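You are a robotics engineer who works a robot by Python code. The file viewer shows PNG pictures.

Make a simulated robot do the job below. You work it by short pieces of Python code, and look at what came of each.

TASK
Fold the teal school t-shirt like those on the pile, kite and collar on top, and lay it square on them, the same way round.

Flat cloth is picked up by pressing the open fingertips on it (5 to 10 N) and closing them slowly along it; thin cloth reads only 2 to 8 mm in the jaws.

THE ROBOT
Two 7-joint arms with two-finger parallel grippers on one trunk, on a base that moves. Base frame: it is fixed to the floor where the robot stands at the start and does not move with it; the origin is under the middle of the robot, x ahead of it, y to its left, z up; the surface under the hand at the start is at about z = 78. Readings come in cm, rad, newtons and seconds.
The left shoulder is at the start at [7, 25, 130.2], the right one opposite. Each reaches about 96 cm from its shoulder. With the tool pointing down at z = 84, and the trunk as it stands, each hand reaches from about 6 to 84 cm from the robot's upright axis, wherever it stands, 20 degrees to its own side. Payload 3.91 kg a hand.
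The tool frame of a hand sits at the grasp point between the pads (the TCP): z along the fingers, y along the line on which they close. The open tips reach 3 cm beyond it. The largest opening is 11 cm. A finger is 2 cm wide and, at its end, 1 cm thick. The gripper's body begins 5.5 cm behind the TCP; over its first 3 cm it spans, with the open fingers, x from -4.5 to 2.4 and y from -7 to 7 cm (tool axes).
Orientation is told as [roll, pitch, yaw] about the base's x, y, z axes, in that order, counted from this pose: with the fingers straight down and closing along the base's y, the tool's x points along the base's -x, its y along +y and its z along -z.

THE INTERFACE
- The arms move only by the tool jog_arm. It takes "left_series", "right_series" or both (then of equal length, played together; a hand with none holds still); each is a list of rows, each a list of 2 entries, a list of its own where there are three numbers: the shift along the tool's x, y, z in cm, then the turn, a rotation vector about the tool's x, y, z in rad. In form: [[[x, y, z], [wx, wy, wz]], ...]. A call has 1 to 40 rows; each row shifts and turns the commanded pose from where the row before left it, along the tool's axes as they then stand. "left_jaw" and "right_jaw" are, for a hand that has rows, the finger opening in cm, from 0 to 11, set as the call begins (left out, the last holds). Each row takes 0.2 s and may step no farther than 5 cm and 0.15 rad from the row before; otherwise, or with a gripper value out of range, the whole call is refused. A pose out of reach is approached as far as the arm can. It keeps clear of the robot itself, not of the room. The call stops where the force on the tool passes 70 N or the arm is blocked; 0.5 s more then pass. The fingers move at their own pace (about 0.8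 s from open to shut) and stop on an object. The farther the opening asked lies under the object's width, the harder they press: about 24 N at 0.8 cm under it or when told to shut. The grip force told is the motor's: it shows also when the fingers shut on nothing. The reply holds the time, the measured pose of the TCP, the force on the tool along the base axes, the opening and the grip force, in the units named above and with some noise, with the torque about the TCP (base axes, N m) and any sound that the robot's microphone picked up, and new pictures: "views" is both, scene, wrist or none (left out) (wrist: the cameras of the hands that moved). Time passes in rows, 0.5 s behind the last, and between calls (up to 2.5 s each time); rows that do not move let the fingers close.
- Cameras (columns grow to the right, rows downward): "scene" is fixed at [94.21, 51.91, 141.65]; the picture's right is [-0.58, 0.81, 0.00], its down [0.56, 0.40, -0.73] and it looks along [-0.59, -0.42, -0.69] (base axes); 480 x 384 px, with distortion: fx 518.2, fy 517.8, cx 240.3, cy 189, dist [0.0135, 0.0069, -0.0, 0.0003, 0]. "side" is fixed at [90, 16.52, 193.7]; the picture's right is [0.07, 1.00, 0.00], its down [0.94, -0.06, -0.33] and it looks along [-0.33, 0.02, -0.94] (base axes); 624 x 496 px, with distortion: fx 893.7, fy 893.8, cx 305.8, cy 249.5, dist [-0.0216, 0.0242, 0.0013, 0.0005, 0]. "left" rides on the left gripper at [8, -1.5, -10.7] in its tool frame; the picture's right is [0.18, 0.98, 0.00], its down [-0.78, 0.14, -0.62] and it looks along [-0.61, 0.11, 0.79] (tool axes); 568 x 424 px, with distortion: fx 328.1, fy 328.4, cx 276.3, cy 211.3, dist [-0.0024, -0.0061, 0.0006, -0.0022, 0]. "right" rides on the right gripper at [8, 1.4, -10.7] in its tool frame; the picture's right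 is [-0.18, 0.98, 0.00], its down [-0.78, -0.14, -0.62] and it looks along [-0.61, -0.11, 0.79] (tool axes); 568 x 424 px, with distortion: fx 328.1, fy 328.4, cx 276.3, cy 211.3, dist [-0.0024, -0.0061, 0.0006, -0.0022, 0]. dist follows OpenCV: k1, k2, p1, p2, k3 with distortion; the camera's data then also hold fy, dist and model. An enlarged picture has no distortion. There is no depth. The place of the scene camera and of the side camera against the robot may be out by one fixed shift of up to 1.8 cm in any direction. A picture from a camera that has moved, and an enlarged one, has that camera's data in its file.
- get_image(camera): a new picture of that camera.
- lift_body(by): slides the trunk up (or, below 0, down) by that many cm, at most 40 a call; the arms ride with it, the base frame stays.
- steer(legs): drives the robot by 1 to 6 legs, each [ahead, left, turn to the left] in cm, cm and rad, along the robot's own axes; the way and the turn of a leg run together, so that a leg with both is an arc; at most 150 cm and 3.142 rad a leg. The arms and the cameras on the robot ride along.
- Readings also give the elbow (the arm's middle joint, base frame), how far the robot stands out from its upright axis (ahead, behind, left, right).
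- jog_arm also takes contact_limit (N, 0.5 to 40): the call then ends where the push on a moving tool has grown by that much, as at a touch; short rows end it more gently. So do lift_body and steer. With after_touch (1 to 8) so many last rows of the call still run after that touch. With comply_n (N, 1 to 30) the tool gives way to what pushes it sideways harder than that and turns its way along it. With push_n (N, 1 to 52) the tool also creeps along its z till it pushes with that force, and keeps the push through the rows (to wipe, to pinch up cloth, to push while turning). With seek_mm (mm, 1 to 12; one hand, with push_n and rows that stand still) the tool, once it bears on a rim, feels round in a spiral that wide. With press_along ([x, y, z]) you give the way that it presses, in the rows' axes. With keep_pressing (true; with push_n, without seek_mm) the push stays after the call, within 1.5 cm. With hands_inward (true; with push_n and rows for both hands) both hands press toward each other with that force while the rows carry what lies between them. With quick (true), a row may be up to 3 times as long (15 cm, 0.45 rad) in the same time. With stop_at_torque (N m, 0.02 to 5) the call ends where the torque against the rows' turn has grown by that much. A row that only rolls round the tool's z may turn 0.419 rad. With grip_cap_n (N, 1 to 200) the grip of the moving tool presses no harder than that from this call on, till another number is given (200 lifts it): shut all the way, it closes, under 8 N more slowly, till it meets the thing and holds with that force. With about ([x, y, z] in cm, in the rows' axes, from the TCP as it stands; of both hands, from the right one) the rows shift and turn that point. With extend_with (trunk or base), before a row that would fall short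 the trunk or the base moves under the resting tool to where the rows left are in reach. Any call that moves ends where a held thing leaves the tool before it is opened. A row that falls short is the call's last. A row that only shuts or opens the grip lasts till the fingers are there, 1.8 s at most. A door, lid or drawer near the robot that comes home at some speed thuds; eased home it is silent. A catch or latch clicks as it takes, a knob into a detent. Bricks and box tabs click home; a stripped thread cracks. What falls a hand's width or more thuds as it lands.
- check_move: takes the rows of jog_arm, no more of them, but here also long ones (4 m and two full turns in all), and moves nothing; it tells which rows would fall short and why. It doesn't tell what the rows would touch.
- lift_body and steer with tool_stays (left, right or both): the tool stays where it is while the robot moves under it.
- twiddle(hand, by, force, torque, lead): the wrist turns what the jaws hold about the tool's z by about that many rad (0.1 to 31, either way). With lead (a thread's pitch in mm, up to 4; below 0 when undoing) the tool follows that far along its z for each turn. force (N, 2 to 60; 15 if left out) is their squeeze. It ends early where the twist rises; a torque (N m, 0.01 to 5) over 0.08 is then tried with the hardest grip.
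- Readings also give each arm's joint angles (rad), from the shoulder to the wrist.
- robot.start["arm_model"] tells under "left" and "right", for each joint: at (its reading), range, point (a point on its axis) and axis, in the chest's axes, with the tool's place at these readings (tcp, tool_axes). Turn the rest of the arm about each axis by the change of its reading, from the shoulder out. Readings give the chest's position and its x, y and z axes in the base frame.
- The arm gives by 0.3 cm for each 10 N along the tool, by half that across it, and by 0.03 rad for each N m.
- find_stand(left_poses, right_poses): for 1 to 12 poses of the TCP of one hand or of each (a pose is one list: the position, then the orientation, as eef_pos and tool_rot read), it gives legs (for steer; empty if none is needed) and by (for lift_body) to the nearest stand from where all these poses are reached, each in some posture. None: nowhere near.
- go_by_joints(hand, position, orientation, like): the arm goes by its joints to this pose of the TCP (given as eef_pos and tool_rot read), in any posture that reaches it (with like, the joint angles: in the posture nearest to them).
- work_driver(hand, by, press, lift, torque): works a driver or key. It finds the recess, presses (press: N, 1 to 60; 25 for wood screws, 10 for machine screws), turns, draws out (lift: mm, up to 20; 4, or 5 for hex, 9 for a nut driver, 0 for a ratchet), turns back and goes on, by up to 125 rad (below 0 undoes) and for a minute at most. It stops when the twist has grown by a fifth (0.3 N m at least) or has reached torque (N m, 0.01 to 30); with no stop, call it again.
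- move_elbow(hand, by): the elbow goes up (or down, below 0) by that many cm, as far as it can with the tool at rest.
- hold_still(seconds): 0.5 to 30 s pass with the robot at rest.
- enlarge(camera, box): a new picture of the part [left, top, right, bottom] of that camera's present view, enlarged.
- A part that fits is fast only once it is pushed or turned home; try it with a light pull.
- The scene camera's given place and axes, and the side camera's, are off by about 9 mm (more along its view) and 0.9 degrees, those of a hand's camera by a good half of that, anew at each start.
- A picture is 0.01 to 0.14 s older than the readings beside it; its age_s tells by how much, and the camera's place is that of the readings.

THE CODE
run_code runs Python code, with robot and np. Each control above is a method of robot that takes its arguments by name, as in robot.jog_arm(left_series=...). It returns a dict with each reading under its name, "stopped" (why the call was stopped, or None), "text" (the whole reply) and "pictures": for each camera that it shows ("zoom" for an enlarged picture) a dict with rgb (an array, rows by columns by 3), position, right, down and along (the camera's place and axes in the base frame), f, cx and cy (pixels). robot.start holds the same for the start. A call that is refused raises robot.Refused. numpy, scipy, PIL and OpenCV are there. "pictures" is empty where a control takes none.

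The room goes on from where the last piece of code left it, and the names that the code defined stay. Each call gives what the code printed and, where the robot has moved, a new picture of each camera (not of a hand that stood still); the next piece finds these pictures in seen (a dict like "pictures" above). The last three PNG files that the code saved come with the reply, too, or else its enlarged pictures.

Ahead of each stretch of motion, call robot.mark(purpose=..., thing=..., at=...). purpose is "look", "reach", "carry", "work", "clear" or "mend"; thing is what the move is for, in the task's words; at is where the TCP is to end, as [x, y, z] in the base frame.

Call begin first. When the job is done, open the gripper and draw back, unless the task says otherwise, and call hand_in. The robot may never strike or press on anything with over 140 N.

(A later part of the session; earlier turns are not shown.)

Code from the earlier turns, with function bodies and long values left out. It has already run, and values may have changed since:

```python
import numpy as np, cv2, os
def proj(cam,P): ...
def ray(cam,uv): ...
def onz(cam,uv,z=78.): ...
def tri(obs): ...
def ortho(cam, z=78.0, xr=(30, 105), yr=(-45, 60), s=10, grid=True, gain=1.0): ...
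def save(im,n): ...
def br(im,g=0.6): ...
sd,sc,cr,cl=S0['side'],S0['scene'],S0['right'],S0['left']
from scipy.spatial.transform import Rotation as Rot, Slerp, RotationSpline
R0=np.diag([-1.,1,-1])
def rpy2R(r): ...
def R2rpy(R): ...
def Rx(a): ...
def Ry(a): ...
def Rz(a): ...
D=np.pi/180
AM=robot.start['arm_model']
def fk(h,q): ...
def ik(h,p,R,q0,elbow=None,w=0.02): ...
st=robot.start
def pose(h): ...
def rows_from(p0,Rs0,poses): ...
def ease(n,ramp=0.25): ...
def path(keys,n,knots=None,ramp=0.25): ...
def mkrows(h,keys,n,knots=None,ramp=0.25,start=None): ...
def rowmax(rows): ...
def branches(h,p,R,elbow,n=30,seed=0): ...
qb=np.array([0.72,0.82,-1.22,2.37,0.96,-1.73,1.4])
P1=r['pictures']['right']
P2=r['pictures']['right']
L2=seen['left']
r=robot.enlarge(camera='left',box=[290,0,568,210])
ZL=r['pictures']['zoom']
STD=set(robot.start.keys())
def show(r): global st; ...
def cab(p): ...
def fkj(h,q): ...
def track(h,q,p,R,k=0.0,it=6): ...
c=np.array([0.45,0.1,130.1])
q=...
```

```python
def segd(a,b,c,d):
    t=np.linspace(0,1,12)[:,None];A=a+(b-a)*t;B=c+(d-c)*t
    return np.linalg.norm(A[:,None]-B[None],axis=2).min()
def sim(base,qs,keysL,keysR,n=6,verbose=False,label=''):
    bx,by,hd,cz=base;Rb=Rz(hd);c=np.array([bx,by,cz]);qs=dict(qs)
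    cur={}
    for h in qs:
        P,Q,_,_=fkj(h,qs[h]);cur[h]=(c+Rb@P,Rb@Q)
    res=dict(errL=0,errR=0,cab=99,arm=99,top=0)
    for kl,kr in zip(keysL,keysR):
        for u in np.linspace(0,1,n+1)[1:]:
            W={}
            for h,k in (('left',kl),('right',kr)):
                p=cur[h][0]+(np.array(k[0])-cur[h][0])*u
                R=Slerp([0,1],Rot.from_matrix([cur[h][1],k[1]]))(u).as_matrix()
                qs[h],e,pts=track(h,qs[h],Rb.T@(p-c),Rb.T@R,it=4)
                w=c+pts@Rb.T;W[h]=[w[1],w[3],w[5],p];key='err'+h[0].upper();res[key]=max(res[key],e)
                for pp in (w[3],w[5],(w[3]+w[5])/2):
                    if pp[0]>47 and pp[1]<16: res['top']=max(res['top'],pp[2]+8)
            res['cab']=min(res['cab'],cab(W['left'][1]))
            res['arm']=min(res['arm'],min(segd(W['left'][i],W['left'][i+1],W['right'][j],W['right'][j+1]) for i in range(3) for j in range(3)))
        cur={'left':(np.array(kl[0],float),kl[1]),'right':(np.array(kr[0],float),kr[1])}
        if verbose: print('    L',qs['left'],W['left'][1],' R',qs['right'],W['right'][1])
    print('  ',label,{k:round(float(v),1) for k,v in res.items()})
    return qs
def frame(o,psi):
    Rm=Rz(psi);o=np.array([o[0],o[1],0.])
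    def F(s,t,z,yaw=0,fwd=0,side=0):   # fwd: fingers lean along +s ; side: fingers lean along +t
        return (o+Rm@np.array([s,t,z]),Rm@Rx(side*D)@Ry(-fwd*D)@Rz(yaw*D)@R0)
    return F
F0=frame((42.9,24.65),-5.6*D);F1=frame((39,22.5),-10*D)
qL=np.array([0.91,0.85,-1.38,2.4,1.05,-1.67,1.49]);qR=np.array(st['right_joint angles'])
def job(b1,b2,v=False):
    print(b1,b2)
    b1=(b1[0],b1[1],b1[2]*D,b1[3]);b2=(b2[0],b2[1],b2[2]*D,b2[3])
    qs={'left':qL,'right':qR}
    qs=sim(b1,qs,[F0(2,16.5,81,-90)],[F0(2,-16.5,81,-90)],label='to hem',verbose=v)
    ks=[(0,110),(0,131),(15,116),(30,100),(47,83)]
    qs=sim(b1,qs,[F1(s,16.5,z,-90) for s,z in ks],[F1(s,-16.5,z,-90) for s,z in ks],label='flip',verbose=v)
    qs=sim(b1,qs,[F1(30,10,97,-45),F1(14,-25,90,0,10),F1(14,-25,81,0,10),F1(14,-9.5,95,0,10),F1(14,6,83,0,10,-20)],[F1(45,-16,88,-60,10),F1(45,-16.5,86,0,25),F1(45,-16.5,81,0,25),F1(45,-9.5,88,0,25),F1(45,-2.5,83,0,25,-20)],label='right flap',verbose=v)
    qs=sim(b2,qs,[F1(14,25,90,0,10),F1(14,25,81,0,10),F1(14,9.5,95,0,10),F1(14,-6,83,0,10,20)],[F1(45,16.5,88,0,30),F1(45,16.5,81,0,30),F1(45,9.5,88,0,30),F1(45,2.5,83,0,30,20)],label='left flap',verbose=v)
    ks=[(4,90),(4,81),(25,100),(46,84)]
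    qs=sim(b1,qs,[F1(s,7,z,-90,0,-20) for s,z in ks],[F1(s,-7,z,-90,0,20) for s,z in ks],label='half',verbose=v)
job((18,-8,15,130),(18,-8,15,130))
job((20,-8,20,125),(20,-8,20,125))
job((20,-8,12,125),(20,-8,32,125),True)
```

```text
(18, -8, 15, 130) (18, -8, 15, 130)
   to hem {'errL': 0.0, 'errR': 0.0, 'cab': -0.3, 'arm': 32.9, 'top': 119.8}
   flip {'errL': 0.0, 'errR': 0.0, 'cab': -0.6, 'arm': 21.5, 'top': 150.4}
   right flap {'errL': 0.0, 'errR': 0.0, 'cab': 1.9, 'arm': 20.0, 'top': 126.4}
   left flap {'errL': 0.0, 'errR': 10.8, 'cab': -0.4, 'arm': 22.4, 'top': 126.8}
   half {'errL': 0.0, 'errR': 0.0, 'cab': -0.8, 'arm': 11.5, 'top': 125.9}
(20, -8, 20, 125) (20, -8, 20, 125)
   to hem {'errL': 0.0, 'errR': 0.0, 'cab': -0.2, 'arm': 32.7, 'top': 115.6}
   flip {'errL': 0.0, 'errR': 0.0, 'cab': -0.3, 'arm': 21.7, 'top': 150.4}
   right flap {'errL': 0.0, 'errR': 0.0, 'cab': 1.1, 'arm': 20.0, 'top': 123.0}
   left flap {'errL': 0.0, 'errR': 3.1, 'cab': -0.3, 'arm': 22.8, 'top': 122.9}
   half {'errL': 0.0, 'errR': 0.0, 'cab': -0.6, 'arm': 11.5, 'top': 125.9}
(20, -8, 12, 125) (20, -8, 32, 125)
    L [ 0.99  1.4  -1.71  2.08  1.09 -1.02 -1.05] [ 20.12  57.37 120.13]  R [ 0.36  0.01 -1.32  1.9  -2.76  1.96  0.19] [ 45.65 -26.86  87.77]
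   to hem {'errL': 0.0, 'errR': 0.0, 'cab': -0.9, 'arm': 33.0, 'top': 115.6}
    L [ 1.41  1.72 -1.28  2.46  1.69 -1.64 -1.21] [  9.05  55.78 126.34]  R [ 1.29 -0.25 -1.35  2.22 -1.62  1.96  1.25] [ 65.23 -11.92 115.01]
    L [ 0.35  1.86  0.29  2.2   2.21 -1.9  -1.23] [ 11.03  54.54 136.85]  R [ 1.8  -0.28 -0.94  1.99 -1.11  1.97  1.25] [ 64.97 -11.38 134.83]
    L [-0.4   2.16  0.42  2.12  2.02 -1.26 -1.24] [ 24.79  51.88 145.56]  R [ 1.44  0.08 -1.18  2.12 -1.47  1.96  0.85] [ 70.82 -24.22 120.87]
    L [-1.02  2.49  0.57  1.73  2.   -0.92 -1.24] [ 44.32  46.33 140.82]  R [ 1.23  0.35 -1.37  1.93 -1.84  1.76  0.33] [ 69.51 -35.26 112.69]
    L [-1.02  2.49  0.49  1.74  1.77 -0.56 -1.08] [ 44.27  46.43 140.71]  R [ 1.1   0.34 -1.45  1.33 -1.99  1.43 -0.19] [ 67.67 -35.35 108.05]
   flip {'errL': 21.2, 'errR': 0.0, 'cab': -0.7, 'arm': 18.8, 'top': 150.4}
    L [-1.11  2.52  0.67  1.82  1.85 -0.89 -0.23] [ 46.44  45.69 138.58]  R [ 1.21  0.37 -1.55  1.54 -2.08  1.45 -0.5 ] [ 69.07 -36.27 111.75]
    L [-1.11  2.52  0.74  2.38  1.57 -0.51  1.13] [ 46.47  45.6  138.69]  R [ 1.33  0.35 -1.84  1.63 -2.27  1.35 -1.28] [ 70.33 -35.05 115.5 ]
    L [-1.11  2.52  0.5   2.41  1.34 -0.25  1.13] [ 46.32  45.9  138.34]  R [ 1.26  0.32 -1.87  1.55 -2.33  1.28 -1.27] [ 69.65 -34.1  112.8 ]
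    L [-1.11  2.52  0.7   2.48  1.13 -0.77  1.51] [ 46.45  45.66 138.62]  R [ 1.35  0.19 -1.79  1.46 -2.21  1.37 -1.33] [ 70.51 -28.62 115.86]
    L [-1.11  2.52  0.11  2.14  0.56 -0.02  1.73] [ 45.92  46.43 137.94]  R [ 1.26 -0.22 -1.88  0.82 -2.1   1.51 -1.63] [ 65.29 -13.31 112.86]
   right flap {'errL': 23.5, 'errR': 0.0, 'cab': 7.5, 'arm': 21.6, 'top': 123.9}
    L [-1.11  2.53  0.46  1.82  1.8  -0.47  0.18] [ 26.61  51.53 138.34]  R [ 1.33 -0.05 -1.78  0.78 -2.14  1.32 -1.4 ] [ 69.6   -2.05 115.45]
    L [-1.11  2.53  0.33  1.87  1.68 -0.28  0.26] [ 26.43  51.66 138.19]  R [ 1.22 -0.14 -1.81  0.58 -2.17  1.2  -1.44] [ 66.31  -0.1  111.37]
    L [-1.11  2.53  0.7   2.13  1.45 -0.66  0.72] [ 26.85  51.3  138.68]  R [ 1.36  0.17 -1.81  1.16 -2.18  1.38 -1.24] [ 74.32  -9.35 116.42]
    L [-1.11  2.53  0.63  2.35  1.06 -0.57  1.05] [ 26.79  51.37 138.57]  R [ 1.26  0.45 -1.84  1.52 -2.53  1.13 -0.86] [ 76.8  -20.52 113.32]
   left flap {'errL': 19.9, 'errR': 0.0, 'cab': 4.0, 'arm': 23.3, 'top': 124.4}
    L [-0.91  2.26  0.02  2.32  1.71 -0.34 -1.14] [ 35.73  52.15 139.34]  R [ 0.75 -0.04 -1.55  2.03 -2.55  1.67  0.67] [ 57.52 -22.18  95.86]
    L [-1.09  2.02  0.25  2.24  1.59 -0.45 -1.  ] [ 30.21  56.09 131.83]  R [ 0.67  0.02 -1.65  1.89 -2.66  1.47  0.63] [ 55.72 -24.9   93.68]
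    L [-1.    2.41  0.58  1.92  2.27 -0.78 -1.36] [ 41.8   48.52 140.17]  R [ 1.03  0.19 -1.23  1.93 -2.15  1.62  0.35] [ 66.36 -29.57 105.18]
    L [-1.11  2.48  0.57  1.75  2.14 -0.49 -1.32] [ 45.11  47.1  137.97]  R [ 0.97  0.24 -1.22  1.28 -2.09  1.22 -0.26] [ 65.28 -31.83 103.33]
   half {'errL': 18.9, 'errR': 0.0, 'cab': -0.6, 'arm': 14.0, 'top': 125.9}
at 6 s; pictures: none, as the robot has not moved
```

```python
def B(b): return (b[0],b[1],b[2]*D,b[3])
def toq(b,h,P,R,q0,el):
    b=B(b);Rb=Rz(b[2]);c=np.array([b[0],b[1],b[3]])
    return ik(h,Rb.T@(P-c),Rb.T@R,q0,np.array(el,float),w=0.05)
Ba=(12,-9,30,130)
for Bc,tl in (((25,-9,30,126),50),((25,-9,25,130),60)):
    k=F0(2,16.5,90,-90);q,e,pts=toq(Ba,'left',k[0],k[1],qL,[22,48,-28]);print('start',q,pts[3])
    qs={'left':q,'right':qR}
    qs=sim(B(Ba),qs,[F0(2,16.5,90,-90),F0(2,16.5,81,-90)],[F0(2,-16.5,88,-90),F0(2,-16.5,81,-90)],label='to hem',verbose=True)
    ks=[(2,105,25),(1,128,tl),(12,117,tl-5),(24,105,tl-20)]
    qs=sim(B(Ba),qs,[F1(s,16.5,z,-90,f) for s,z,f in ks],[F1(s,-16.5,z,-90,f) for s,z,f in ks],label='flip a',verbose=True)
    # base moves under resting tools
    for u in (0.33,0.66,1):
        b=B(np.array(Ba)+(np.array(Bc)-np.array(Ba))*u);Rb=Rz(b[2]);c=np.array([b[0],b[1],b[3]])
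        for h,sg in (('left',1),('right',-1)):
            P,R=F1(24,16.5*sg,105,-90,tl-20);qs[h]=track(h,qs[h],Rb.T@(P-c),Rb.T@R)[0]
    ks=[(35,94,15),(47,83,5)]
    qs=sim(B(Bc),qs,[F1(s,16.5,z,-90,f) for s,z,f in ks],[F1(s,-16.5,z,-90,f) for s,z,f in ks],label='flip b',verbose=True)
    qs=sim(B(Bc),qs,[F1(30,18,97,-45),F1(14,25,90,0,10),F1(14,25,81,0,10),F1(14,9.5,95,0,10),F1(14,-6,83,0,10,20)],[F1(45,0,92,-45,15),F1(45,16.5,88,0,30),F1(45,16.5,81,0,30),F1(45,9.5,88,0,30),F1(45,2.5,83,0,30,20)],label='left flap',verbose=True)
    qs=sim(B(Bc),qs,[F1(14,-25,90,0,0),F1(14,-25,81,0,0),F1(14,-9.5,95,0,0),F1(14,6,83,0,0,-20)],[F1(45,-16.5,86,0,15),F1(45,-16.5,81,0,15),F1(45,-9.5,88,0,15),F1(45,-2.5,83,0,15,-20)],label='right flap',verbose=True)
    ks=[(4,90),(4,81),(25,100),(46,84)]
    qs=sim(B(Bc),qs,[F1(s,7,z,-90,0,-20) for s,z in ks],[F1(s,-7,z,-90,0,20) for s,z in ks],label='half',verbose=True)
```

```text
start [ 0.53  0.61 -0.65  1.74  0.8  -1.8  -1.55] [ 24.9   46.71 -27.97]
    L [ 0.53  0.61 -0.65  1.74  0.8  -1.8  -1.55] [ 10.22  43.9  102.03]  R [ 0.45  0.27 -1.11  2.02 -2.58  1.94  0.33] [ 50.31 -26.43  95.38]
    L [ 0.46  0.57 -0.7   1.59  0.72 -1.61 -1.61] [  9.45  41.88 100.02]  R [ 0.4   0.3  -1.16  1.89 -2.64  1.76  0.28] [ 49.06 -28.17  94.68]
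   to hem {'errL': 0.0, 'errR': 0.0, 'cab': 13.6, 'arm': 32.9, 'top': 119.0}
    L [ 0.44  0.77 -0.38  2.16  1.   -1.66 -1.5 ] [  4.09  46.54 104.49]  R [ 1.44  0.03 -1.75  2.29 -1.87  1.95  1.38] [ 64.25  -7.11 124.52]
    L [ 0.72  0.77 -0.08  2.28  1.29 -1.69 -1.37] [  9.29  50.07 109.83]  R [ 2.29 -0.12 -1.57  2.21 -1.21  1.95  1.33] [ 52.48  -6.83 156.11]
    L [ 0.69  0.6  -0.38  2.09  0.98 -1.55 -1.46] [ 13.95  46.19 105.55]  R [ 2.08  0.08 -1.91  2.33 -1.6   1.78  1.27] [ 61.36 -11.15 149.18]
    L [ 0.81  0.37 -0.65  1.64  0.8  -1.53 -1.54] [ 23.19  41.67 105.38]  R [ 1.88  0.42 -2.17  2.21 -1.95  1.45  0.96] [ 68.54 -22.36 140.51]
   flip a {'errL': 0.0, 'errR': 0.0, 'cab': 7.5, 'arm': 21.3, 'top': 164.1}
    L [ 0.8   0.34 -0.76  1.55  0.77 -1.67 -1.51] [ 36.98  40.45 100.73]  R [ 1.74  0.52 -2.18  2.19 -1.96  1.26  0.88] [ 82.98 -26.1  130.79]
    L [ 1.01 -0.04 -0.88  0.68  0.71 -1.42 -1.73] [ 49.68  30.25 105.95]  R [ 1.57  0.64 -2.25  1.78 -1.84  0.94  0.38] [ 83.15 -30.67 124.81]
   flip b {'errL': 0.0, 'errR': 0.0, 'cab': 10.9, 'arm': 32.4, 'top': 144.8}
    L [ 0.9   0.39 -0.82  1.56  0.91 -1.93 -0.68] [ 37.53  43.08 104.05]  R [ 1.69  0.27 -2.18  1.55 -1.69  1.11 -0.32] [ 81.35 -15.85 129.83]
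    L [ 0.43  0.72 -0.47  1.86  0.88 -1.7  -0.13] [18.11 45.29 99.03]  R [ 1.5  -0.21 -2.25  0.82 -1.71  1.16 -1.24] [ 71.68   0.38 122.03]
    L [ 0.35  0.68 -0.52  1.72  0.79 -1.52 -0.19] [16.99 43.12 96.86]  R [ 1.34 -0.27 -2.28  0.62 -1.74  1.09 -1.29] [ 68.93   1.52 116.04]
    L [ 0.41  0.58 -0.57  2.22  0.8  -1.95  0.22] [21.01 41.61 95.62]  R [ 1.6  -0.06 -2.29  1.2  -1.78  1.13 -1.03] [ 75.9   -4.36 126.12]
    L [ 0.29  0.38 -1.16  2.17  0.03 -1.93  0.44] [21.75 33.06 90.14]  R [ 1.59  0.14 -2.39  1.55 -2.34  0.93 -0.41] [ 79.92 -11.47 125.28]
   left flap {'errL': 0.0, 'errR': 0.0, 'cab': 10.7, 'arm': 20.4, 'top': 137.8}
    L [ 0.72  0.06 -1.55  2.15  0.8  -1.97  1.22] [40.96 29.34 96.03]  R [ 1.79  0.45 -2.51  1.93 -1.97  0.88 -0.82] [ 82.6  -23.86 132.42]
    L [ 0.66  0.12 -1.66  2.01  0.66 -1.76  1.14] [37.92 30.54 94.5 ]  R [ 1.68  0.42 -2.52  1.84 -2.05  0.84 -0.77] [ 82.88 -22.41 128.49]
    L [ 0.88  0.41 -1.34  2.29  1.03 -1.91  1.01] [ 36.38  42.77 102.73]  R [ 1.79  0.34 -2.43  1.78 -1.79  0.91 -0.92] [ 81.82 -19.24 132.83]
    L [ 0.72  0.79 -1.2   1.92  1.28 -1.4   0.3 ] [ 22.14  49.2  104.39]  R [ 1.59  0.05 -2.39  1.27 -1.44  1.21 -1.3 ] [ 78.18  -7.97 125.35]
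   right flap {'errL': 0.0, 'errR': 0.0, 'cab': 7.1, 'arm': 25.3, 'top': 140.8}
    L [ 0.78  1.1  -1.25  2.22  1.4  -1.34 -1.24] [ 13.29  53.18 112.67]  R [ 1.46 -0.13 -2.07  2.14 -2.31  1.22  1.62] [ 73.61  -1.91 121.05]
    L [ 0.67  1.03 -1.32  2.07  1.27 -1.21 -1.32] [ 13.86  51.81 109.2 ]  R [ 1.32 -0.15 -2.23  1.99 -2.48  1.14  1.63] [ 72.18  -2.12 115.04]
    L [ 1.1   0.6  -1.18  1.8   1.55 -1.62 -1.14] [ 34.21  49.49 111.55]  R [ 1.88  0.36 -2.14  2.22 -1.96  0.85  1.13] [ 81.06 -20.04 136.85]
    L [ 1.11 -0.   -1.28  0.71  1.41 -1.42 -1.64] [ 50.53  32.13 108.96]  R [ 1.67  0.49 -2.41  1.7  -1.8   0.45  0.49] [ 83.13 -24.77 128.23]
   half {'errL': 0.0, 'errR': 0.0, 'cab': 4.0, 'arm': 14.0, 'top': 144.9}
start [ 0.53  0.61 -0.65  1.74  0.8  -1.8  -1.55] [ 24.9   46.71 -27.97]
    L [ 0.53  0.61 -0.65  1.74  0.8  -1.8  -1.55] [ 10.22  43.9  102.03]  R [ 0.45  0.27 -1.11  2.02 -2.58  1.94  0.33] [ 50.31 -26.43  95.38]
    L [ 0.46  0.57 -0.7   1.59  0.72 -1.61 -1.61] [  9.45  41.88 100.02]  R [ 0.4   0.3  -1.16  1.89 -2.64  1.76  0.28] [ 49.06 -28.17  94.68]
   to hem {'errL': 0.0, 'errR': 0.0, 'cab': 13.6, 'arm': 32.9, 'top': 119.0}
    L [ 0.44  0.77 -0.38  2.16  1.   -1.66 -1.5 ] [  4.09  46.54 104.49]  R [ 1.44  0.03 -1.75  2.29 -1.87  1.95  1.38] [ 64.25  -7.11 124.52]
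    L [ 0.58  0.76  0.02  2.33  1.26 -1.51 -1.42] [  6.59  48.58 107.16]  R [ 2.41 -0.21 -1.65  2.21 -1.21  1.94  1.34] [ 47.42  -5.69 158.86]
    L [ 0.57  0.59 -0.3   2.13  0.94 -1.38 -1.51] [ 11.43  44.57 102.96]  R [ 2.21 -0.08 -2.02  2.32 -1.58  1.74  1.35] [ 55.82  -7.17 153.14]
    L [ 0.71  0.38 -0.58  1.71  0.75 -1.38 -1.58] [ 20.66  40.68 102.78]  R [ 2.01  0.21 -2.34  2.23 -1.97  1.41  1.15] [ 65.18 -15.62 145.54]
   flip a {'errL': 0.0, 'errR': 0.0, 'cab': 9.2, 'arm': 18.6, 'top': 166.9}
    L [ 0.68  0.42 -0.69  1.59  0.73 -1.62 -1.52] [ 36.45  40.35 102.4 ]  R [ 1.77  0.31 -2.34  2.08 -1.96  1.07  0.92] [ 80.57 -22.8  136.55]
    L [ 0.92  0.05 -0.81  0.73  0.66 -1.39 -1.72] [ 49.81  30.7  107.03]  R [ 1.58  0.42 -2.4   1.64 -1.75  0.78  0.37] [ 81.53 -26.85 129.05]
   flip b {'errL': 0.0, 'errR': 0.0, 'cab': 11.7, 'arm': 32.5, 'top': 150.2}
    L [ 0.77  0.48 -0.74  1.61  0.86 -1.9  -0.69] [ 37.08  43.03 105.39]  R [ 1.68  0.08 -2.3   1.42 -1.6   0.97 -0.36] [ 78.36 -13.59 133.24]
    L [ 0.25  0.76 -0.35  1.86  0.85 -1.61 -0.14] [ 17.41  44.78 102.14]  R [ 1.29 -0.36 -2.07  0.52 -1.92  1.18 -1.41] [ 66.79   0.05 119.06]
    L [ 0.19  0.7  -0.4   1.71  0.76 -1.43 -0.22] [16.93 42.44 99.99]  R [ 1.02 -0.37 -1.42  0.38 -2.66  1.15 -1.53] [ 63.17  -1.08 111.2 ]
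    L [ 0.23  0.63 -0.46  2.23  0.72 -1.86  0.18] [19.19 40.92 98.56]  R [ 1.12 -0.05 -1.56  1.01 -2.5   1.46 -1.35] [ 72.39 -10.29 112.67]
    L [ 0.12  0.41 -1.04  2.13 -0.08 -1.83  0.4 ] [19.44 31.58 93.1 ]  R [ 0.98  0.25 -1.57  1.39 -2.76  1.21 -1.03] [ 74.43 -22.5  108.12]
   left flap {'errL': 0.0, 'errR': 1.4, 'cab': 11.1, 'arm': 20.4, 'top': 141.2}
    L [-0.43 -0.29 -0.83  2.15 -0.55 -1.94 -0.12] [12.92 -1.5  94.99]  R [ 1.02  0.63 -1.56  1.79 -2.33  1.44 -1.27] [ 76.76 -36.81 112.59]
    L [-0.43 -0.25 -0.73  1.97 -0.47 -1.77 -0.08] [12.07 -0.12 94.51]  R [ 0.96  0.6  -1.59  1.7  -2.39  1.36 -1.28] [ 75.82 -36.04 110.51]
    L [-0.33 -0.25 -0.5   2.37 -0.44 -1.92 -0.44] [15.23  1.9  93.07]  R [ 1.07  0.47 -1.53  1.65 -2.28  1.49 -1.3 ] [ 77.63 -30.31 112.67]
    L [ 0.09  0.41 -0.35  1.9   0.79 -1.86 -0.06] [18.64 32.38 93.47]  R [ 1.09  0.1  -1.62  1.08 -2.19  1.65 -1.5 ] [ 74.53 -15.7  111.63]
   right flap {'errL': 4.9, 'errR': 0.0, 'cab': 24.3, 'arm': 25.3, 'top': 120.7}
    L [ 0.01  0.87 -0.41  2.21  1.14 -1.67 -1.41] [  9.65  44.39 103.7 ]  R [ 0.63  0.05 -1.6   2.04 -2.74  1.66  0.84] [ 63.14 -19.11  97.79]
    L [-0.05  0.8  -0.49  2.03  1.01 -1.53 -1.54] [  8.97  41.97 101.6 ]  R [ 0.59  0.1  -1.71  1.88 -2.82  1.44  0.84] [ 62.49 -21.3   96.77]
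    L [ 0.65  0.48 -0.64  1.85  1.2  -1.95 -1.23] [ 33.92  41.91 102.45]  R [ 0.95  0.39 -1.31  2.12 -2.27  1.57  0.6 ] [ 75.29 -28.12 108.47]
    L [ 0.9   0.03 -0.82  0.77  0.98 -1.53 -1.69] [ 49.91  29.54 106.46]  R [ 0.87  0.54 -1.31  1.55 -2.16  1.09  0.01] [ 74.37 -34.56 107.73]
   half {'errL': 0.0, 'errR': 0.0, 'cab': 13.1, 'arm': 14.0, 'top': 125.9}
at 6 s; pictures: none, as the robot has not moved
```

```python
LP=[]
for zb in np.arange(135,176,4.):
    a=onz(sd,(130,82),zb);b=onz(sd,(108,263),zb)
    for u in np.linspace(0,1,4):
        for d in np.arange(0,90,4.): LP.append(a+(b-a)*u+d*np.array([-0.097,-0.995,0]))
LP=np.array(LP)
def lampd(w):  # shoulder, elbow, wrist, tcp
    pts=[(w[1],9),((w[0]+w[1])/2,7),((w[1]+w[2])/2,7),(w[2],7)]
    return min(np.linalg.norm(LP-p,axis=1).min()-r for p,r in pts)
def sim(base,qs,keysL,keysR,n=6,verbose=False,label=''):
    bx,by,hd,cz=base;Rb=Rz(hd);c=np.array([bx,by,cz]);qs=dict(qs)
    cur={}
    for h in qs:
        P,Q,_,_=fkj(h,qs[h]);cur[h]=(c+Rb@P,Rb@Q)
    res=dict(errL=0,errR=0,cab=99,arm=99,lamp=99,low=999)
    for kl,kr in zip(keysL,keysR):
        ld=99
        for u in np.linspace(0,1,n+1)[1:]:
            W={}
            for h,k in (('left',kl),('right',kr)):
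                p=cur[h][0]+(np.array(k[0])-cur[h][0])*u
                R=Slerp([0,1],Rot.from_matrix([cur[h][1],k[1]]))(u).as_matrix()
                qs[h],e,pts=track(h,qs[h],Rb.T@(p-c),Rb.T@R,it=4)
                w=c+pts@Rb.T;W[h]=[w[1],w[3],w[5],p];key='err'+h[0].upper();res[key]=max(res[key],e)
                ld=min(ld,lampd(W[h]))
                if w[3][0]>24: res['low']=min(res['low'],w[3][2]-9-78)
            res['lamp']=min(res['lamp'],ld)
            res['cab']=min(res['cab'],cab(W['left'][1]))
            res['arm']=min(res['arm'],min(segd(W['left'][i],W['left'][i+1],W['right'][j],W['right'][j+1]) for i in range(3) for j in range(3)))
        cur={'left':(np.array(kl[0],float),kl[1]),'right':(np.array(kr[0],float),kr[1])}
        if verbose: print('    L',qs['left'],W['left'][1],' R',qs['right'],W['right'][1],'lamp %.0f'%ld)
    print('  ',label,{k:round(float(v),1) for k,v in res.items()})
    return qs
def stay(qs,b0,b1,kl,kr):
    qs=dict(qs)
    for u in np.linspace(0,1,9)[1:]:
        b=B(np.array(b0)+(np.array(b1)-np.array(b0))*u);Rb=Rz(b[2]);c=np.array([b[0],b[1],b[3]])
        for h,(P,R) in (('left',kl),('right',kr)): qs[h]=track(h,qs[h],Rb.T@(P-c),Rb.T@R)[0]
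    return qs
for Ba,Bc in (((0,-10,15,130),(24,-9,25,130)),((4,-10,15,130),(24,-9,25,130))):
    k=F0(2,16.5,90,-90);q,e,pts=toq(Ba,'left',k[0],k[1],qL,[28,46,-26]);print('start',q,pts[3])
    qs={'left':q,'right':qR}
    qs=sim(B(Ba),qs,[F0(2,16.5,90,-90),F0(2,16.5,81,-90)],[F0(2,-16.5,88,-90),F0(2,-16.5,81,-90)],label='to hem',verbose=True)
    ks=[(2,105,20,15),(0,128,35,30),(14,117,35,25),(26,106,30,15)]
    kl=[F1(s,16.5,z,-90,f) for s,z,f,g in ks];kr=[F1(s,-16.5,z,-90,f,g) for s,z,f,g in ks]
    qs=sim(B(Ba),qs,kl,kr,label='flip a',verbose=True)
    qs=stay(qs,Ba,Bc,kl[-1],kr[-1])
    ks=[(37,94,15),(47,83,5)]
    qs=sim(B(Bc),qs,[F1(s,16.5,z,-90,f) for s,z,f in ks],[F1(s,-16.5,z,-90,f) for s,z,f in ks],label='flip b',verbose=True)
```

```text
start [ 0.49  0.64 -0.42  1.58  0.77 -1.79 -1.58] [ 23.4   48.24 -27.68]
    L [ 0.48  0.64 -0.42  1.58  0.77 -1.79 -1.58] [ 10.09  42.66 102.32]  R [ 0.69  0.1  -1.15  1.63 -2.45  1.81  0.01] [ 38.77 -28.04  99.87] lamp 18
    L [ 0.43  0.59 -0.47  1.42  0.7  -1.6  -1.64] [  9.44  40.68 100.31]  R [ 0.64  0.1  -1.2   1.5  -2.51  1.66 -0.04] [ 37.08 -28.46  98.43] lamp 25
   to hem {'errL': 0.0, 'errR': 0.0, 'cab': 14.8, 'arm': 32.8, 'lamp': 17.8, 'low': 11.4}
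    L [ 0.42  0.76 -0.19  2.    0.94 -1.78 -1.51] [  5.94  45.73 104.32]  R [ 1.05  0.18 -1.38  2.15 -2.43  1.92  0.61] [ 47.68 -28.48 110.74] lamp 16
    L [ 0.8   0.83 -0.05  2.09  1.24 -1.97 -1.35] [ 12.44  49.56 112.83]  R [ 1.72  0.09 -1.31  2.25 -2.03  1.96  1.03] [ 51.36 -24.11 136.8 ] lamp -6
    L [ 0.79  0.64 -0.31  1.82  0.92 -1.69 -1.49] [ 17.35  44.64 108.64]  R [ 1.56  0.36 -1.54  2.14 -2.29  1.66  0.73] [ 52.81 -34.72 129.96] lamp -9
    L [ 0.88  0.44 -0.5   1.37  0.76 -1.49 -1.62] [ 24.07  38.8  108.09]  R [ 1.46  0.44 -1.65  1.81 -2.28  1.39  0.4 ] [ 52.33 -37.64 125.82] lamp -3
   flip a {'errL': 0.0, 'errR': 0.0, 'cab': 7.7, 'arm': 30.5, 'lamp': -8.5, 'low': 11.7}
    L [ 0.73  0.35 -0.69  1.49  0.7  -1.61 -1.55] [ 38.1   38.91 102.85]  R [ 1.28  0.59 -1.76  2.03 -2.16  1.52  0.57] [ 79.06 -33.74 120.05] lamp 2
    L [ 0.95  0.02 -0.79  0.65  0.65 -1.37 -1.75] [ 49.97  29.69 107.94]  R [ 1.17  0.62 -1.76  1.61 -2.03  1.2   0.17] [ 77.7  -35.53 116.54] lamp 3
   flip b {'errL': 0.0, 'errR': 0.0, 'cab': 12.0, 'arm': 32.3, 'lamp': 2.3, 'low': 15.4}
start [ 0.37  0.68 -0.34  1.7   0.77 -1.82 -1.58] [ 19.79  49.43 -28.59]
    L [ 0.37  0.68 -0.34  1.7   0.77 -1.82 -1.58] [ 10.28  42.88 101.4 ]  R [ 0.64  0.09 -1.17  1.71 -2.5   1.85  0.07] [ 40.94 -27.92  98.4 ] lamp 17
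    L [ 0.31  0.63 -0.39  1.55  0.69 -1.63 -1.63] [ 9.44 40.89 99.48]  R [ 0.58  0.1  -1.22  1.58 -2.56  1.69  0.02] [ 39.31 -28.68  97.12] lamp 24
   to hem {'errL': 0.0, 'errR': 0.0, 'cab': 14.6, 'arm': 32.8, 'lamp': 17.4, 'low': 10.1}
    L [ 0.29  0.79 -0.08  2.1   0.96 -1.8  -1.51] [  6.34  45.63 103.62]  R [ 1.16  0.13 -1.52  2.2  -2.34  1.89  0.81] [ 53.09 -26.11 114.34] lamp 12
    L [ 0.72  0.91  0.04  2.18  1.33 -1.96 -1.32] [ 12.72  50.82 113.05]  R [ 1.82  0.02 -1.34  2.28 -1.93  1.95  1.19] [ 53.84 -21.53 140.55] lamp -7
    L [ 0.71  0.71 -0.27  1.94  0.98 -1.71 -1.44] [ 18.06  46.12 108.28]  R [ 1.65  0.31 -1.61  2.21 -2.23  1.67  0.88] [ 56.74 -32.68 133.26] lamp -8
    L [ 0.8   0.51 -0.48  1.53  0.79 -1.52 -1.56] [ 24.86  40.59 106.78]  R [ 1.54  0.42 -1.76  1.91 -2.25  1.39  0.54] [ 56.61 -36.92 128.53] lamp -6
   flip a {'errL': 0.0, 'errR': 0.0, 'cab': 6.4, 'arm': 27.2, 'lamp': -8.1, 'low': 10.3}
    L [ 0.73  0.36 -0.7   1.49  0.71 -1.6  -1.54] [ 38.09  39.14 103.03]  R [ 1.38  0.57 -1.86  2.03 -2.12  1.45  0.62] [ 79.79 -32.73 122.89] lamp 0
    L [ 0.95  0.02 -0.8   0.65  0.66 -1.36 -1.75] [ 49.98  29.78 108.01]  R [ 1.25  0.6  -1.87  1.61 -1.98  1.13  0.21] [ 78.57 -34.58 118.7 ] lamp 2
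   flip b {'errL': 0.0, 'errR': 0.0, 'cab': 11.7, 'arm': 32.3, 'lamp': 0.5, 'low': 15.6}
at 6 s; pictures: none, as the robot has not moved
```

```python
def leg_to(x,y,hd):
    x0,y0,h0=st['robot x, y, heading'];dh=hd*D-h0
    v=Rz(h0+dh/2).T@np.array([x-x0,y-y0,0.])/np.sinc(dh/2/np.pi)
    return [float(v[0]),float(v[1]),float(dh)]
lg=leg_to(6,-10,20);print(lg)
robot.mark(purpose='mend',thing='room for the left elbow beside the cabinet',at=[30,43,109])
r=robot.steer(legs=[lg]);show(r)
```

```text
[3.669754532455234, -10.763980366263851, 0.3520658503988659]
t 8.0 stopped None
left [ 29.12  43.1  109.02] [-0.11  0.8  25.27] F [-0.1, -0.2, 0.2] gap 11.0 0.1 elb [-0.19, 50.8, 149.6] cab 7.7 q [-0.326, 2.131, -0.04, 2.236, 1.805, -0.948, 0.756]
right [ 41.25 -14.3   94.95] [ 0.    0.11 20.28] F [-0.1, 0.0, 0.1] gap 5.53 0.1 elb [51.11, -50.01, 112.28] cab 103.5 q [0.878, 0.838, -1.445, 2.429, -2.171, 1.649, -1.604]
base [5.48, -9.58, 0.358] chest [5.83, -9.81, 130.14]
  > stops so far: 1
at 8 s; pictures: scene, right, left, side
```

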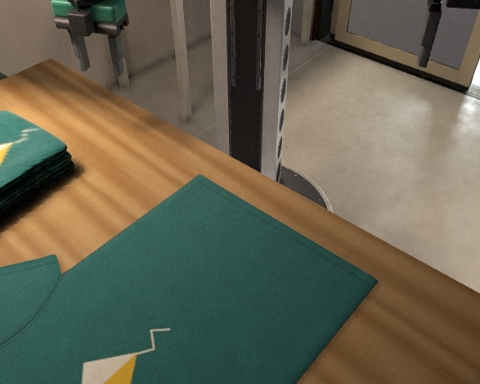

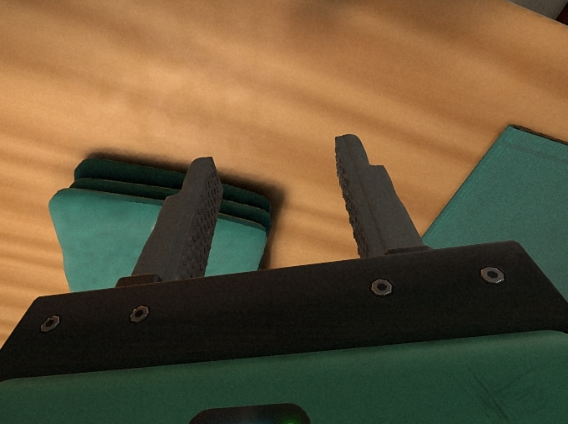

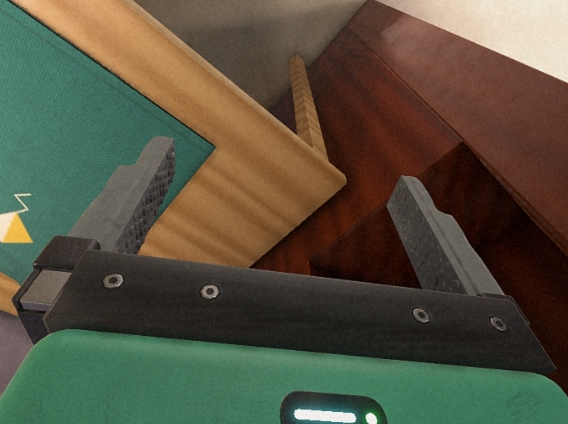

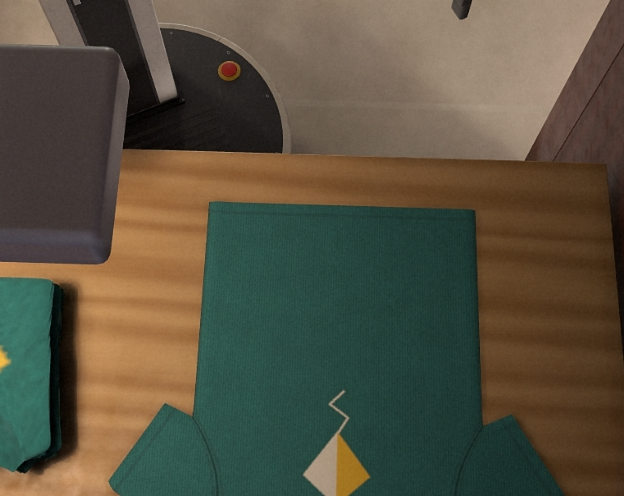

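```python
def curbase():
    c=st['chest position'];return (c[0],c[1],st['robot x, y, heading'][2]/D,c[2])
def world_pts(h,q,b=None):
    b=B(b or curbase());Rb=Rz(b[2]);c=np.array([b[0],b[1],b[3]]);P,Q,pts,_=fkj(h,q)
    return c+Rb@P,Rb@Q,c+pts@Rb.T
Rl=Rz(-25*D)@Ry(-98*D)@R0;Pl=np.array([47.5,31.8,122.7])
ql,e,pts=toq(curbase(),'left',Pl,Rl,np.array([0.4,0.7,-0.3,2.2,-0.5,-0.8,0.5]),[22,46,-28]);print(ql,e,R2rpy(Rl))
q0=np.array(st['left_joint angles'])
for u in np.linspace(0,1,9):
    P,Q,w=world_pts('left',q0+(ql-q0)*u);print(P,Q[:,2],w[3],'cab %.1f'%cab(w[3]))
qs={'left':ql,'right':np.array(st['right_joint angles'])}
qs=sim(B(curbase()),qs,[F0(2,16.5,100,-70,40),F0(2,16.5,88,-90),F0(2,16.5,81,-90)],[F0(2,-25,93,-45),F0(2,-16.5,88,-90),F0(2,-16.5,81,-90)],label='to hem',verbose=True)
```

```text
[ 0.12  0.59  0.09  2.23 -1.66  0.67  2.61] 0.03442599727004942 [ 3.14 -1.43  2.71]
[ 28.69  42.88 109.42] [-0. -0. -1.] [ -0.57  50.5  149.74] cab 8.0
[ 35.76  45.31 110.36] [ 0.42  0.07 -0.9 ] [ -4.49  52.69 143.57] cab 6.2
[ 41.58  45.7  114.3 ] [ 0.77  0.07 -0.64] [ -7.36  53.82 136.64] cab 5.4
[ 44.8   44.3  119.63] [ 0.96 -0.02 -0.29] [ -9.02  53.84 129.26] cab 5.5
[ 45.43  41.57 124.36] [ 0.99 -0.15  0.03] [ -9.38  52.79 121.79] cab 6.6
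[ 44.68  38.15 126.99] [ 0.93 -0.3   0.23] [ -8.44  50.69 114.55] cab 8.6
[ 44.18  34.83 127.12] [ 0.86 -0.42  0.3 ] [ -6.27  47.59 107.91] cab 11.5
[ 45.1   32.48 125.35] [ 0.85 -0.47  0.25] [ -3.03  43.6  102.16] cab 15.2
[ 47.52  31.8  122.72] [ 0.9  -0.42  0.14] [ 1.05 38.81 97.57] cab 19.6
    L [ 0.22  0.96 -0.33  2.04 -2.22  1.09  2.06] [ -1.52  48.64 107.9 ]  R [ 0.74  0.42 -1.26  2.1  -2.27  1.85 -0.44] [ 49.79 -35.59 102.94] lamp 14
    L [ 0.58  0.78 -0.76  1.65 -2.2   1.62  1.69] [ 10.    47.3  106.53]  R [ 0.61  0.18 -1.17  1.81 -2.48  1.85  0.17] [ 44.63 -27.92  98.16] lamp 18
    L [ 0.53  0.73 -0.8   1.53 -2.27  1.49  1.64] [ 10.01  45.62 104.44]  R [ 0.56  0.19 -1.22  1.68 -2.55  1.7   0.12] [ 43.02 -28.88  96.94] lamp 21
   to hem {'errL': 0.0, 'errR': 0.0, 'cab': 9.3, 'arm': 33.0, 'lamp': 13.6, 'low': 9.9}
at 8 s; pictures: none, as the robot has not moved
```

```python
ql,e,pts=toq(curbase(),'left',Pl,Rl,np.array([0.12,0.59,0.09,2.23,1.48,-0.67,-0.53]),[22,46,-28]);print(ql,e)
cm=99
for u in np.linspace(0,1,9):
    P,Q,w=world_pts('left',q0+(ql-q0)*u);print(P,Q[:,2],w[3],'cab %.1f'%cab(w[3]));cm=min(cm,cab(w[3]))
assert cm>3 and e<0.2
robot.mark(purpose='look',thing='lamp over the table, for room to lift the shirt',at=list(Pl))
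r=robot.go_by_joints(hand='left',position=list(map(float,Pl)),orientation=list(map(float,R2rpy(Rl))),like=list(map(float,ql)));show(r)
```

```text
[ 0.12  0.59  0.09  2.23  1.49 -0.67 -0.53] 0.0344716717966204
[ 28.69  42.88 109.42] [-0. -0. -1.] [ -0.57  50.5  149.74] cab 8.0
[ 30.98  41.46 108.97] [ 0.17 -0.13 -0.98] [ -4.49  52.69 143.57] cab 6.2
[ 33.56  39.9  109.17] [ 0.35 -0.24 -0.91] [ -7.36  53.82 136.64] cab 5.4
[ 36.27  38.31 110.04] [ 0.51 -0.33 -0.8 ] [ -9.02  53.84 129.26] cab 5.5
[ 38.99  36.75 111.57] [ 0.65 -0.4  -0.65] [ -9.38  52.79 121.78] cab 6.6
[ 41.56  35.29 113.71] [ 0.76 -0.45 -0.47] [ -8.44  50.68 114.55] cab 8.6
[ 43.9   33.96 116.35] [ 0.84 -0.46 -0.27] [ -6.27  47.59 107.9 ] cab 11.5
[ 45.9   32.8  119.39] [ 0.89 -0.46 -0.06] [ -3.03  43.59 102.15] cab 15.2
[ 47.52  31.8  122.72] [ 0.9  -0.42  0.14] [ 1.06 38.8  97.57] cab 19.6
t 13.5 stopped None
left [ 47.55  31.82 122.69] [-178.76  -81.82  154.01] F [-1.0, 0.2, -0.1] gap 11.0 0.1 elb [-2.1, 55.59, 128.61] cab 3.1 q [1.424, 1.401, -1.728, 2.244, -1.562, -0.372, 2.925]
right [ 41.22 -14.27  94.97] [-0.11  0.11 20.28] F [-0.2, -0.1, -0.1] gap 5.53 0.2 elb [51.19, -49.99, 112.4] cab 103.4 q [0.881, 0.838, -1.452, 2.429, -2.171, 1.646, -1.602]
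base [5.47, -9.58, 0.358] chest [5.8, -9.75, 130.17]
  > stops so far: 1
at 13 s; pictures: scene, left, side
```

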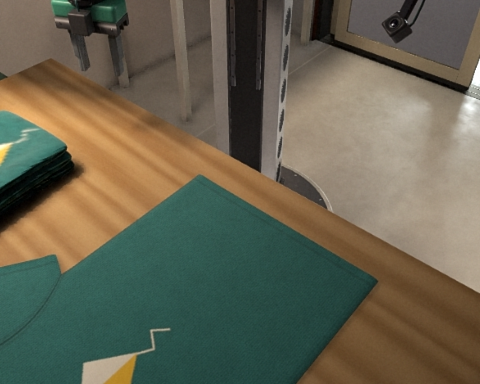

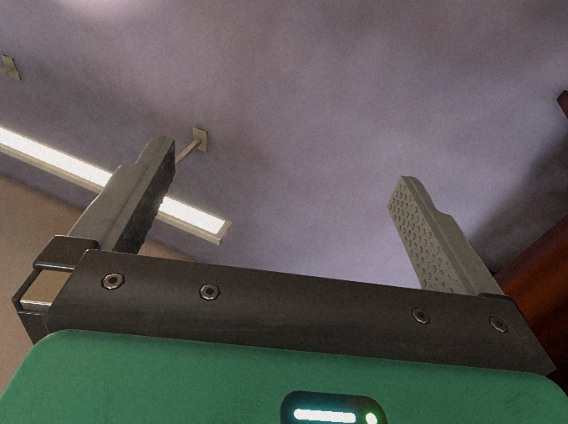

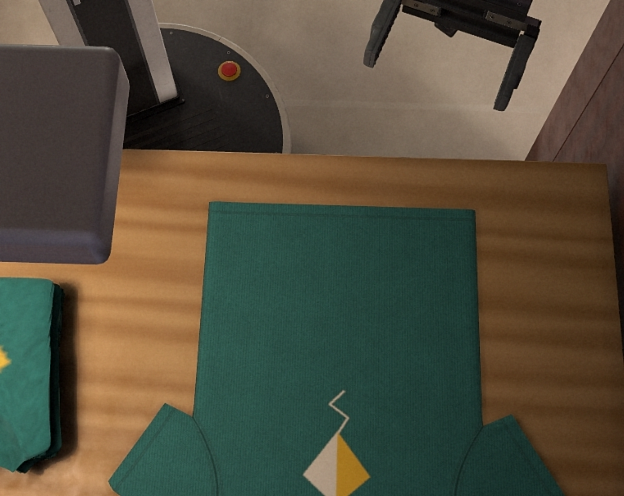

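```python
L3=seen['left']
save(cv2.resize(L3['rgb'][110:290,100:280],None,fx=5,fy=5,interpolation=cv2.INTER_CUBIC),'z1.png')
print(tri([(sd,(130,82)),(L3,(230,224))]))
print(tri([(sd,(108,263)),(L3,(220,244))]))
qs={'left':np.array(st['left_joint angles']),'right':np.array(st['right_joint angles'])}
qs=sim(B(curbase()),qs,[F0(2,16.5,100,-70,40),F0(2,16.5,88,-90),F0(2,16.5,81,-90)],[F0(2,-25,93,-45),F0(2,-16.5,88,-90),F0(2,-16.5,81,-90)],label='to hem',verbose=True,n=15)
for yw in (-90,90):
    rows=mkrows('left',[F0(2,16.5,88,yw)],30);print(yw,rowmax(rows),robot.check_move(left_series=rows)['text'])
```

```text
(array([ 77.91,  12.77, 168.36]), [array([30. , 82.1]), array([-8.6,  9.1])])
(array([ 82.11,  11.87, 175.83]), [array([-40.1, -66.7]), array([ 6., -4.])])
    L [ 1.83  1.19 -2.35  2.04 -2.33  0.47  2.78] [  5.32  55.68 133.14]  R [ 0.74  0.42 -1.26  2.1  -2.27  1.85 -0.44] [ 49.8  -35.61 103.02] lamp 13
    L [ 1.75  0.71 -2.52  1.65 -1.46  0.74  1.94] [ 23.19  50.28 134.24]  R [ 0.61  0.18 -1.17  1.81 -2.48  1.85  0.17] [ 44.64 -27.93  98.21] lamp 18
    L [ 1.59  0.65 -2.51  1.53 -1.48  0.65  1.93] [ 25.53  49.04 129.45]  R [ 0.56  0.19 -1.22  1.68 -2.55  1.7   0.12] [ 43.03 -28.89  96.99] lamp 21
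   to hem {'errL': 0.5, 'errR': 0.0, 'cab': 2.3, 'arm': 33.0, 'lamp': 13.2, 'low': 10.0}
-90 (np.float64(1.46), np.float64(0.082)) left hand would fall short: row 3, 4, 5, 6, 7, 8, 9, 10, 11, 12, 14, 16, 18, 20, 22, 24, 26 (row 3: joint 7 at its end (1 is at the shoulder); short by 0.5 cm and 0.035 rad; another posture of the arm reaches the last pose; with extend_with the robot looks for a place from which the rows are in reach)
90 (np.float64(1.46), np.float64(0.096)) every row is in reach
at 13 s; pictures: scene, side, z1.png
```

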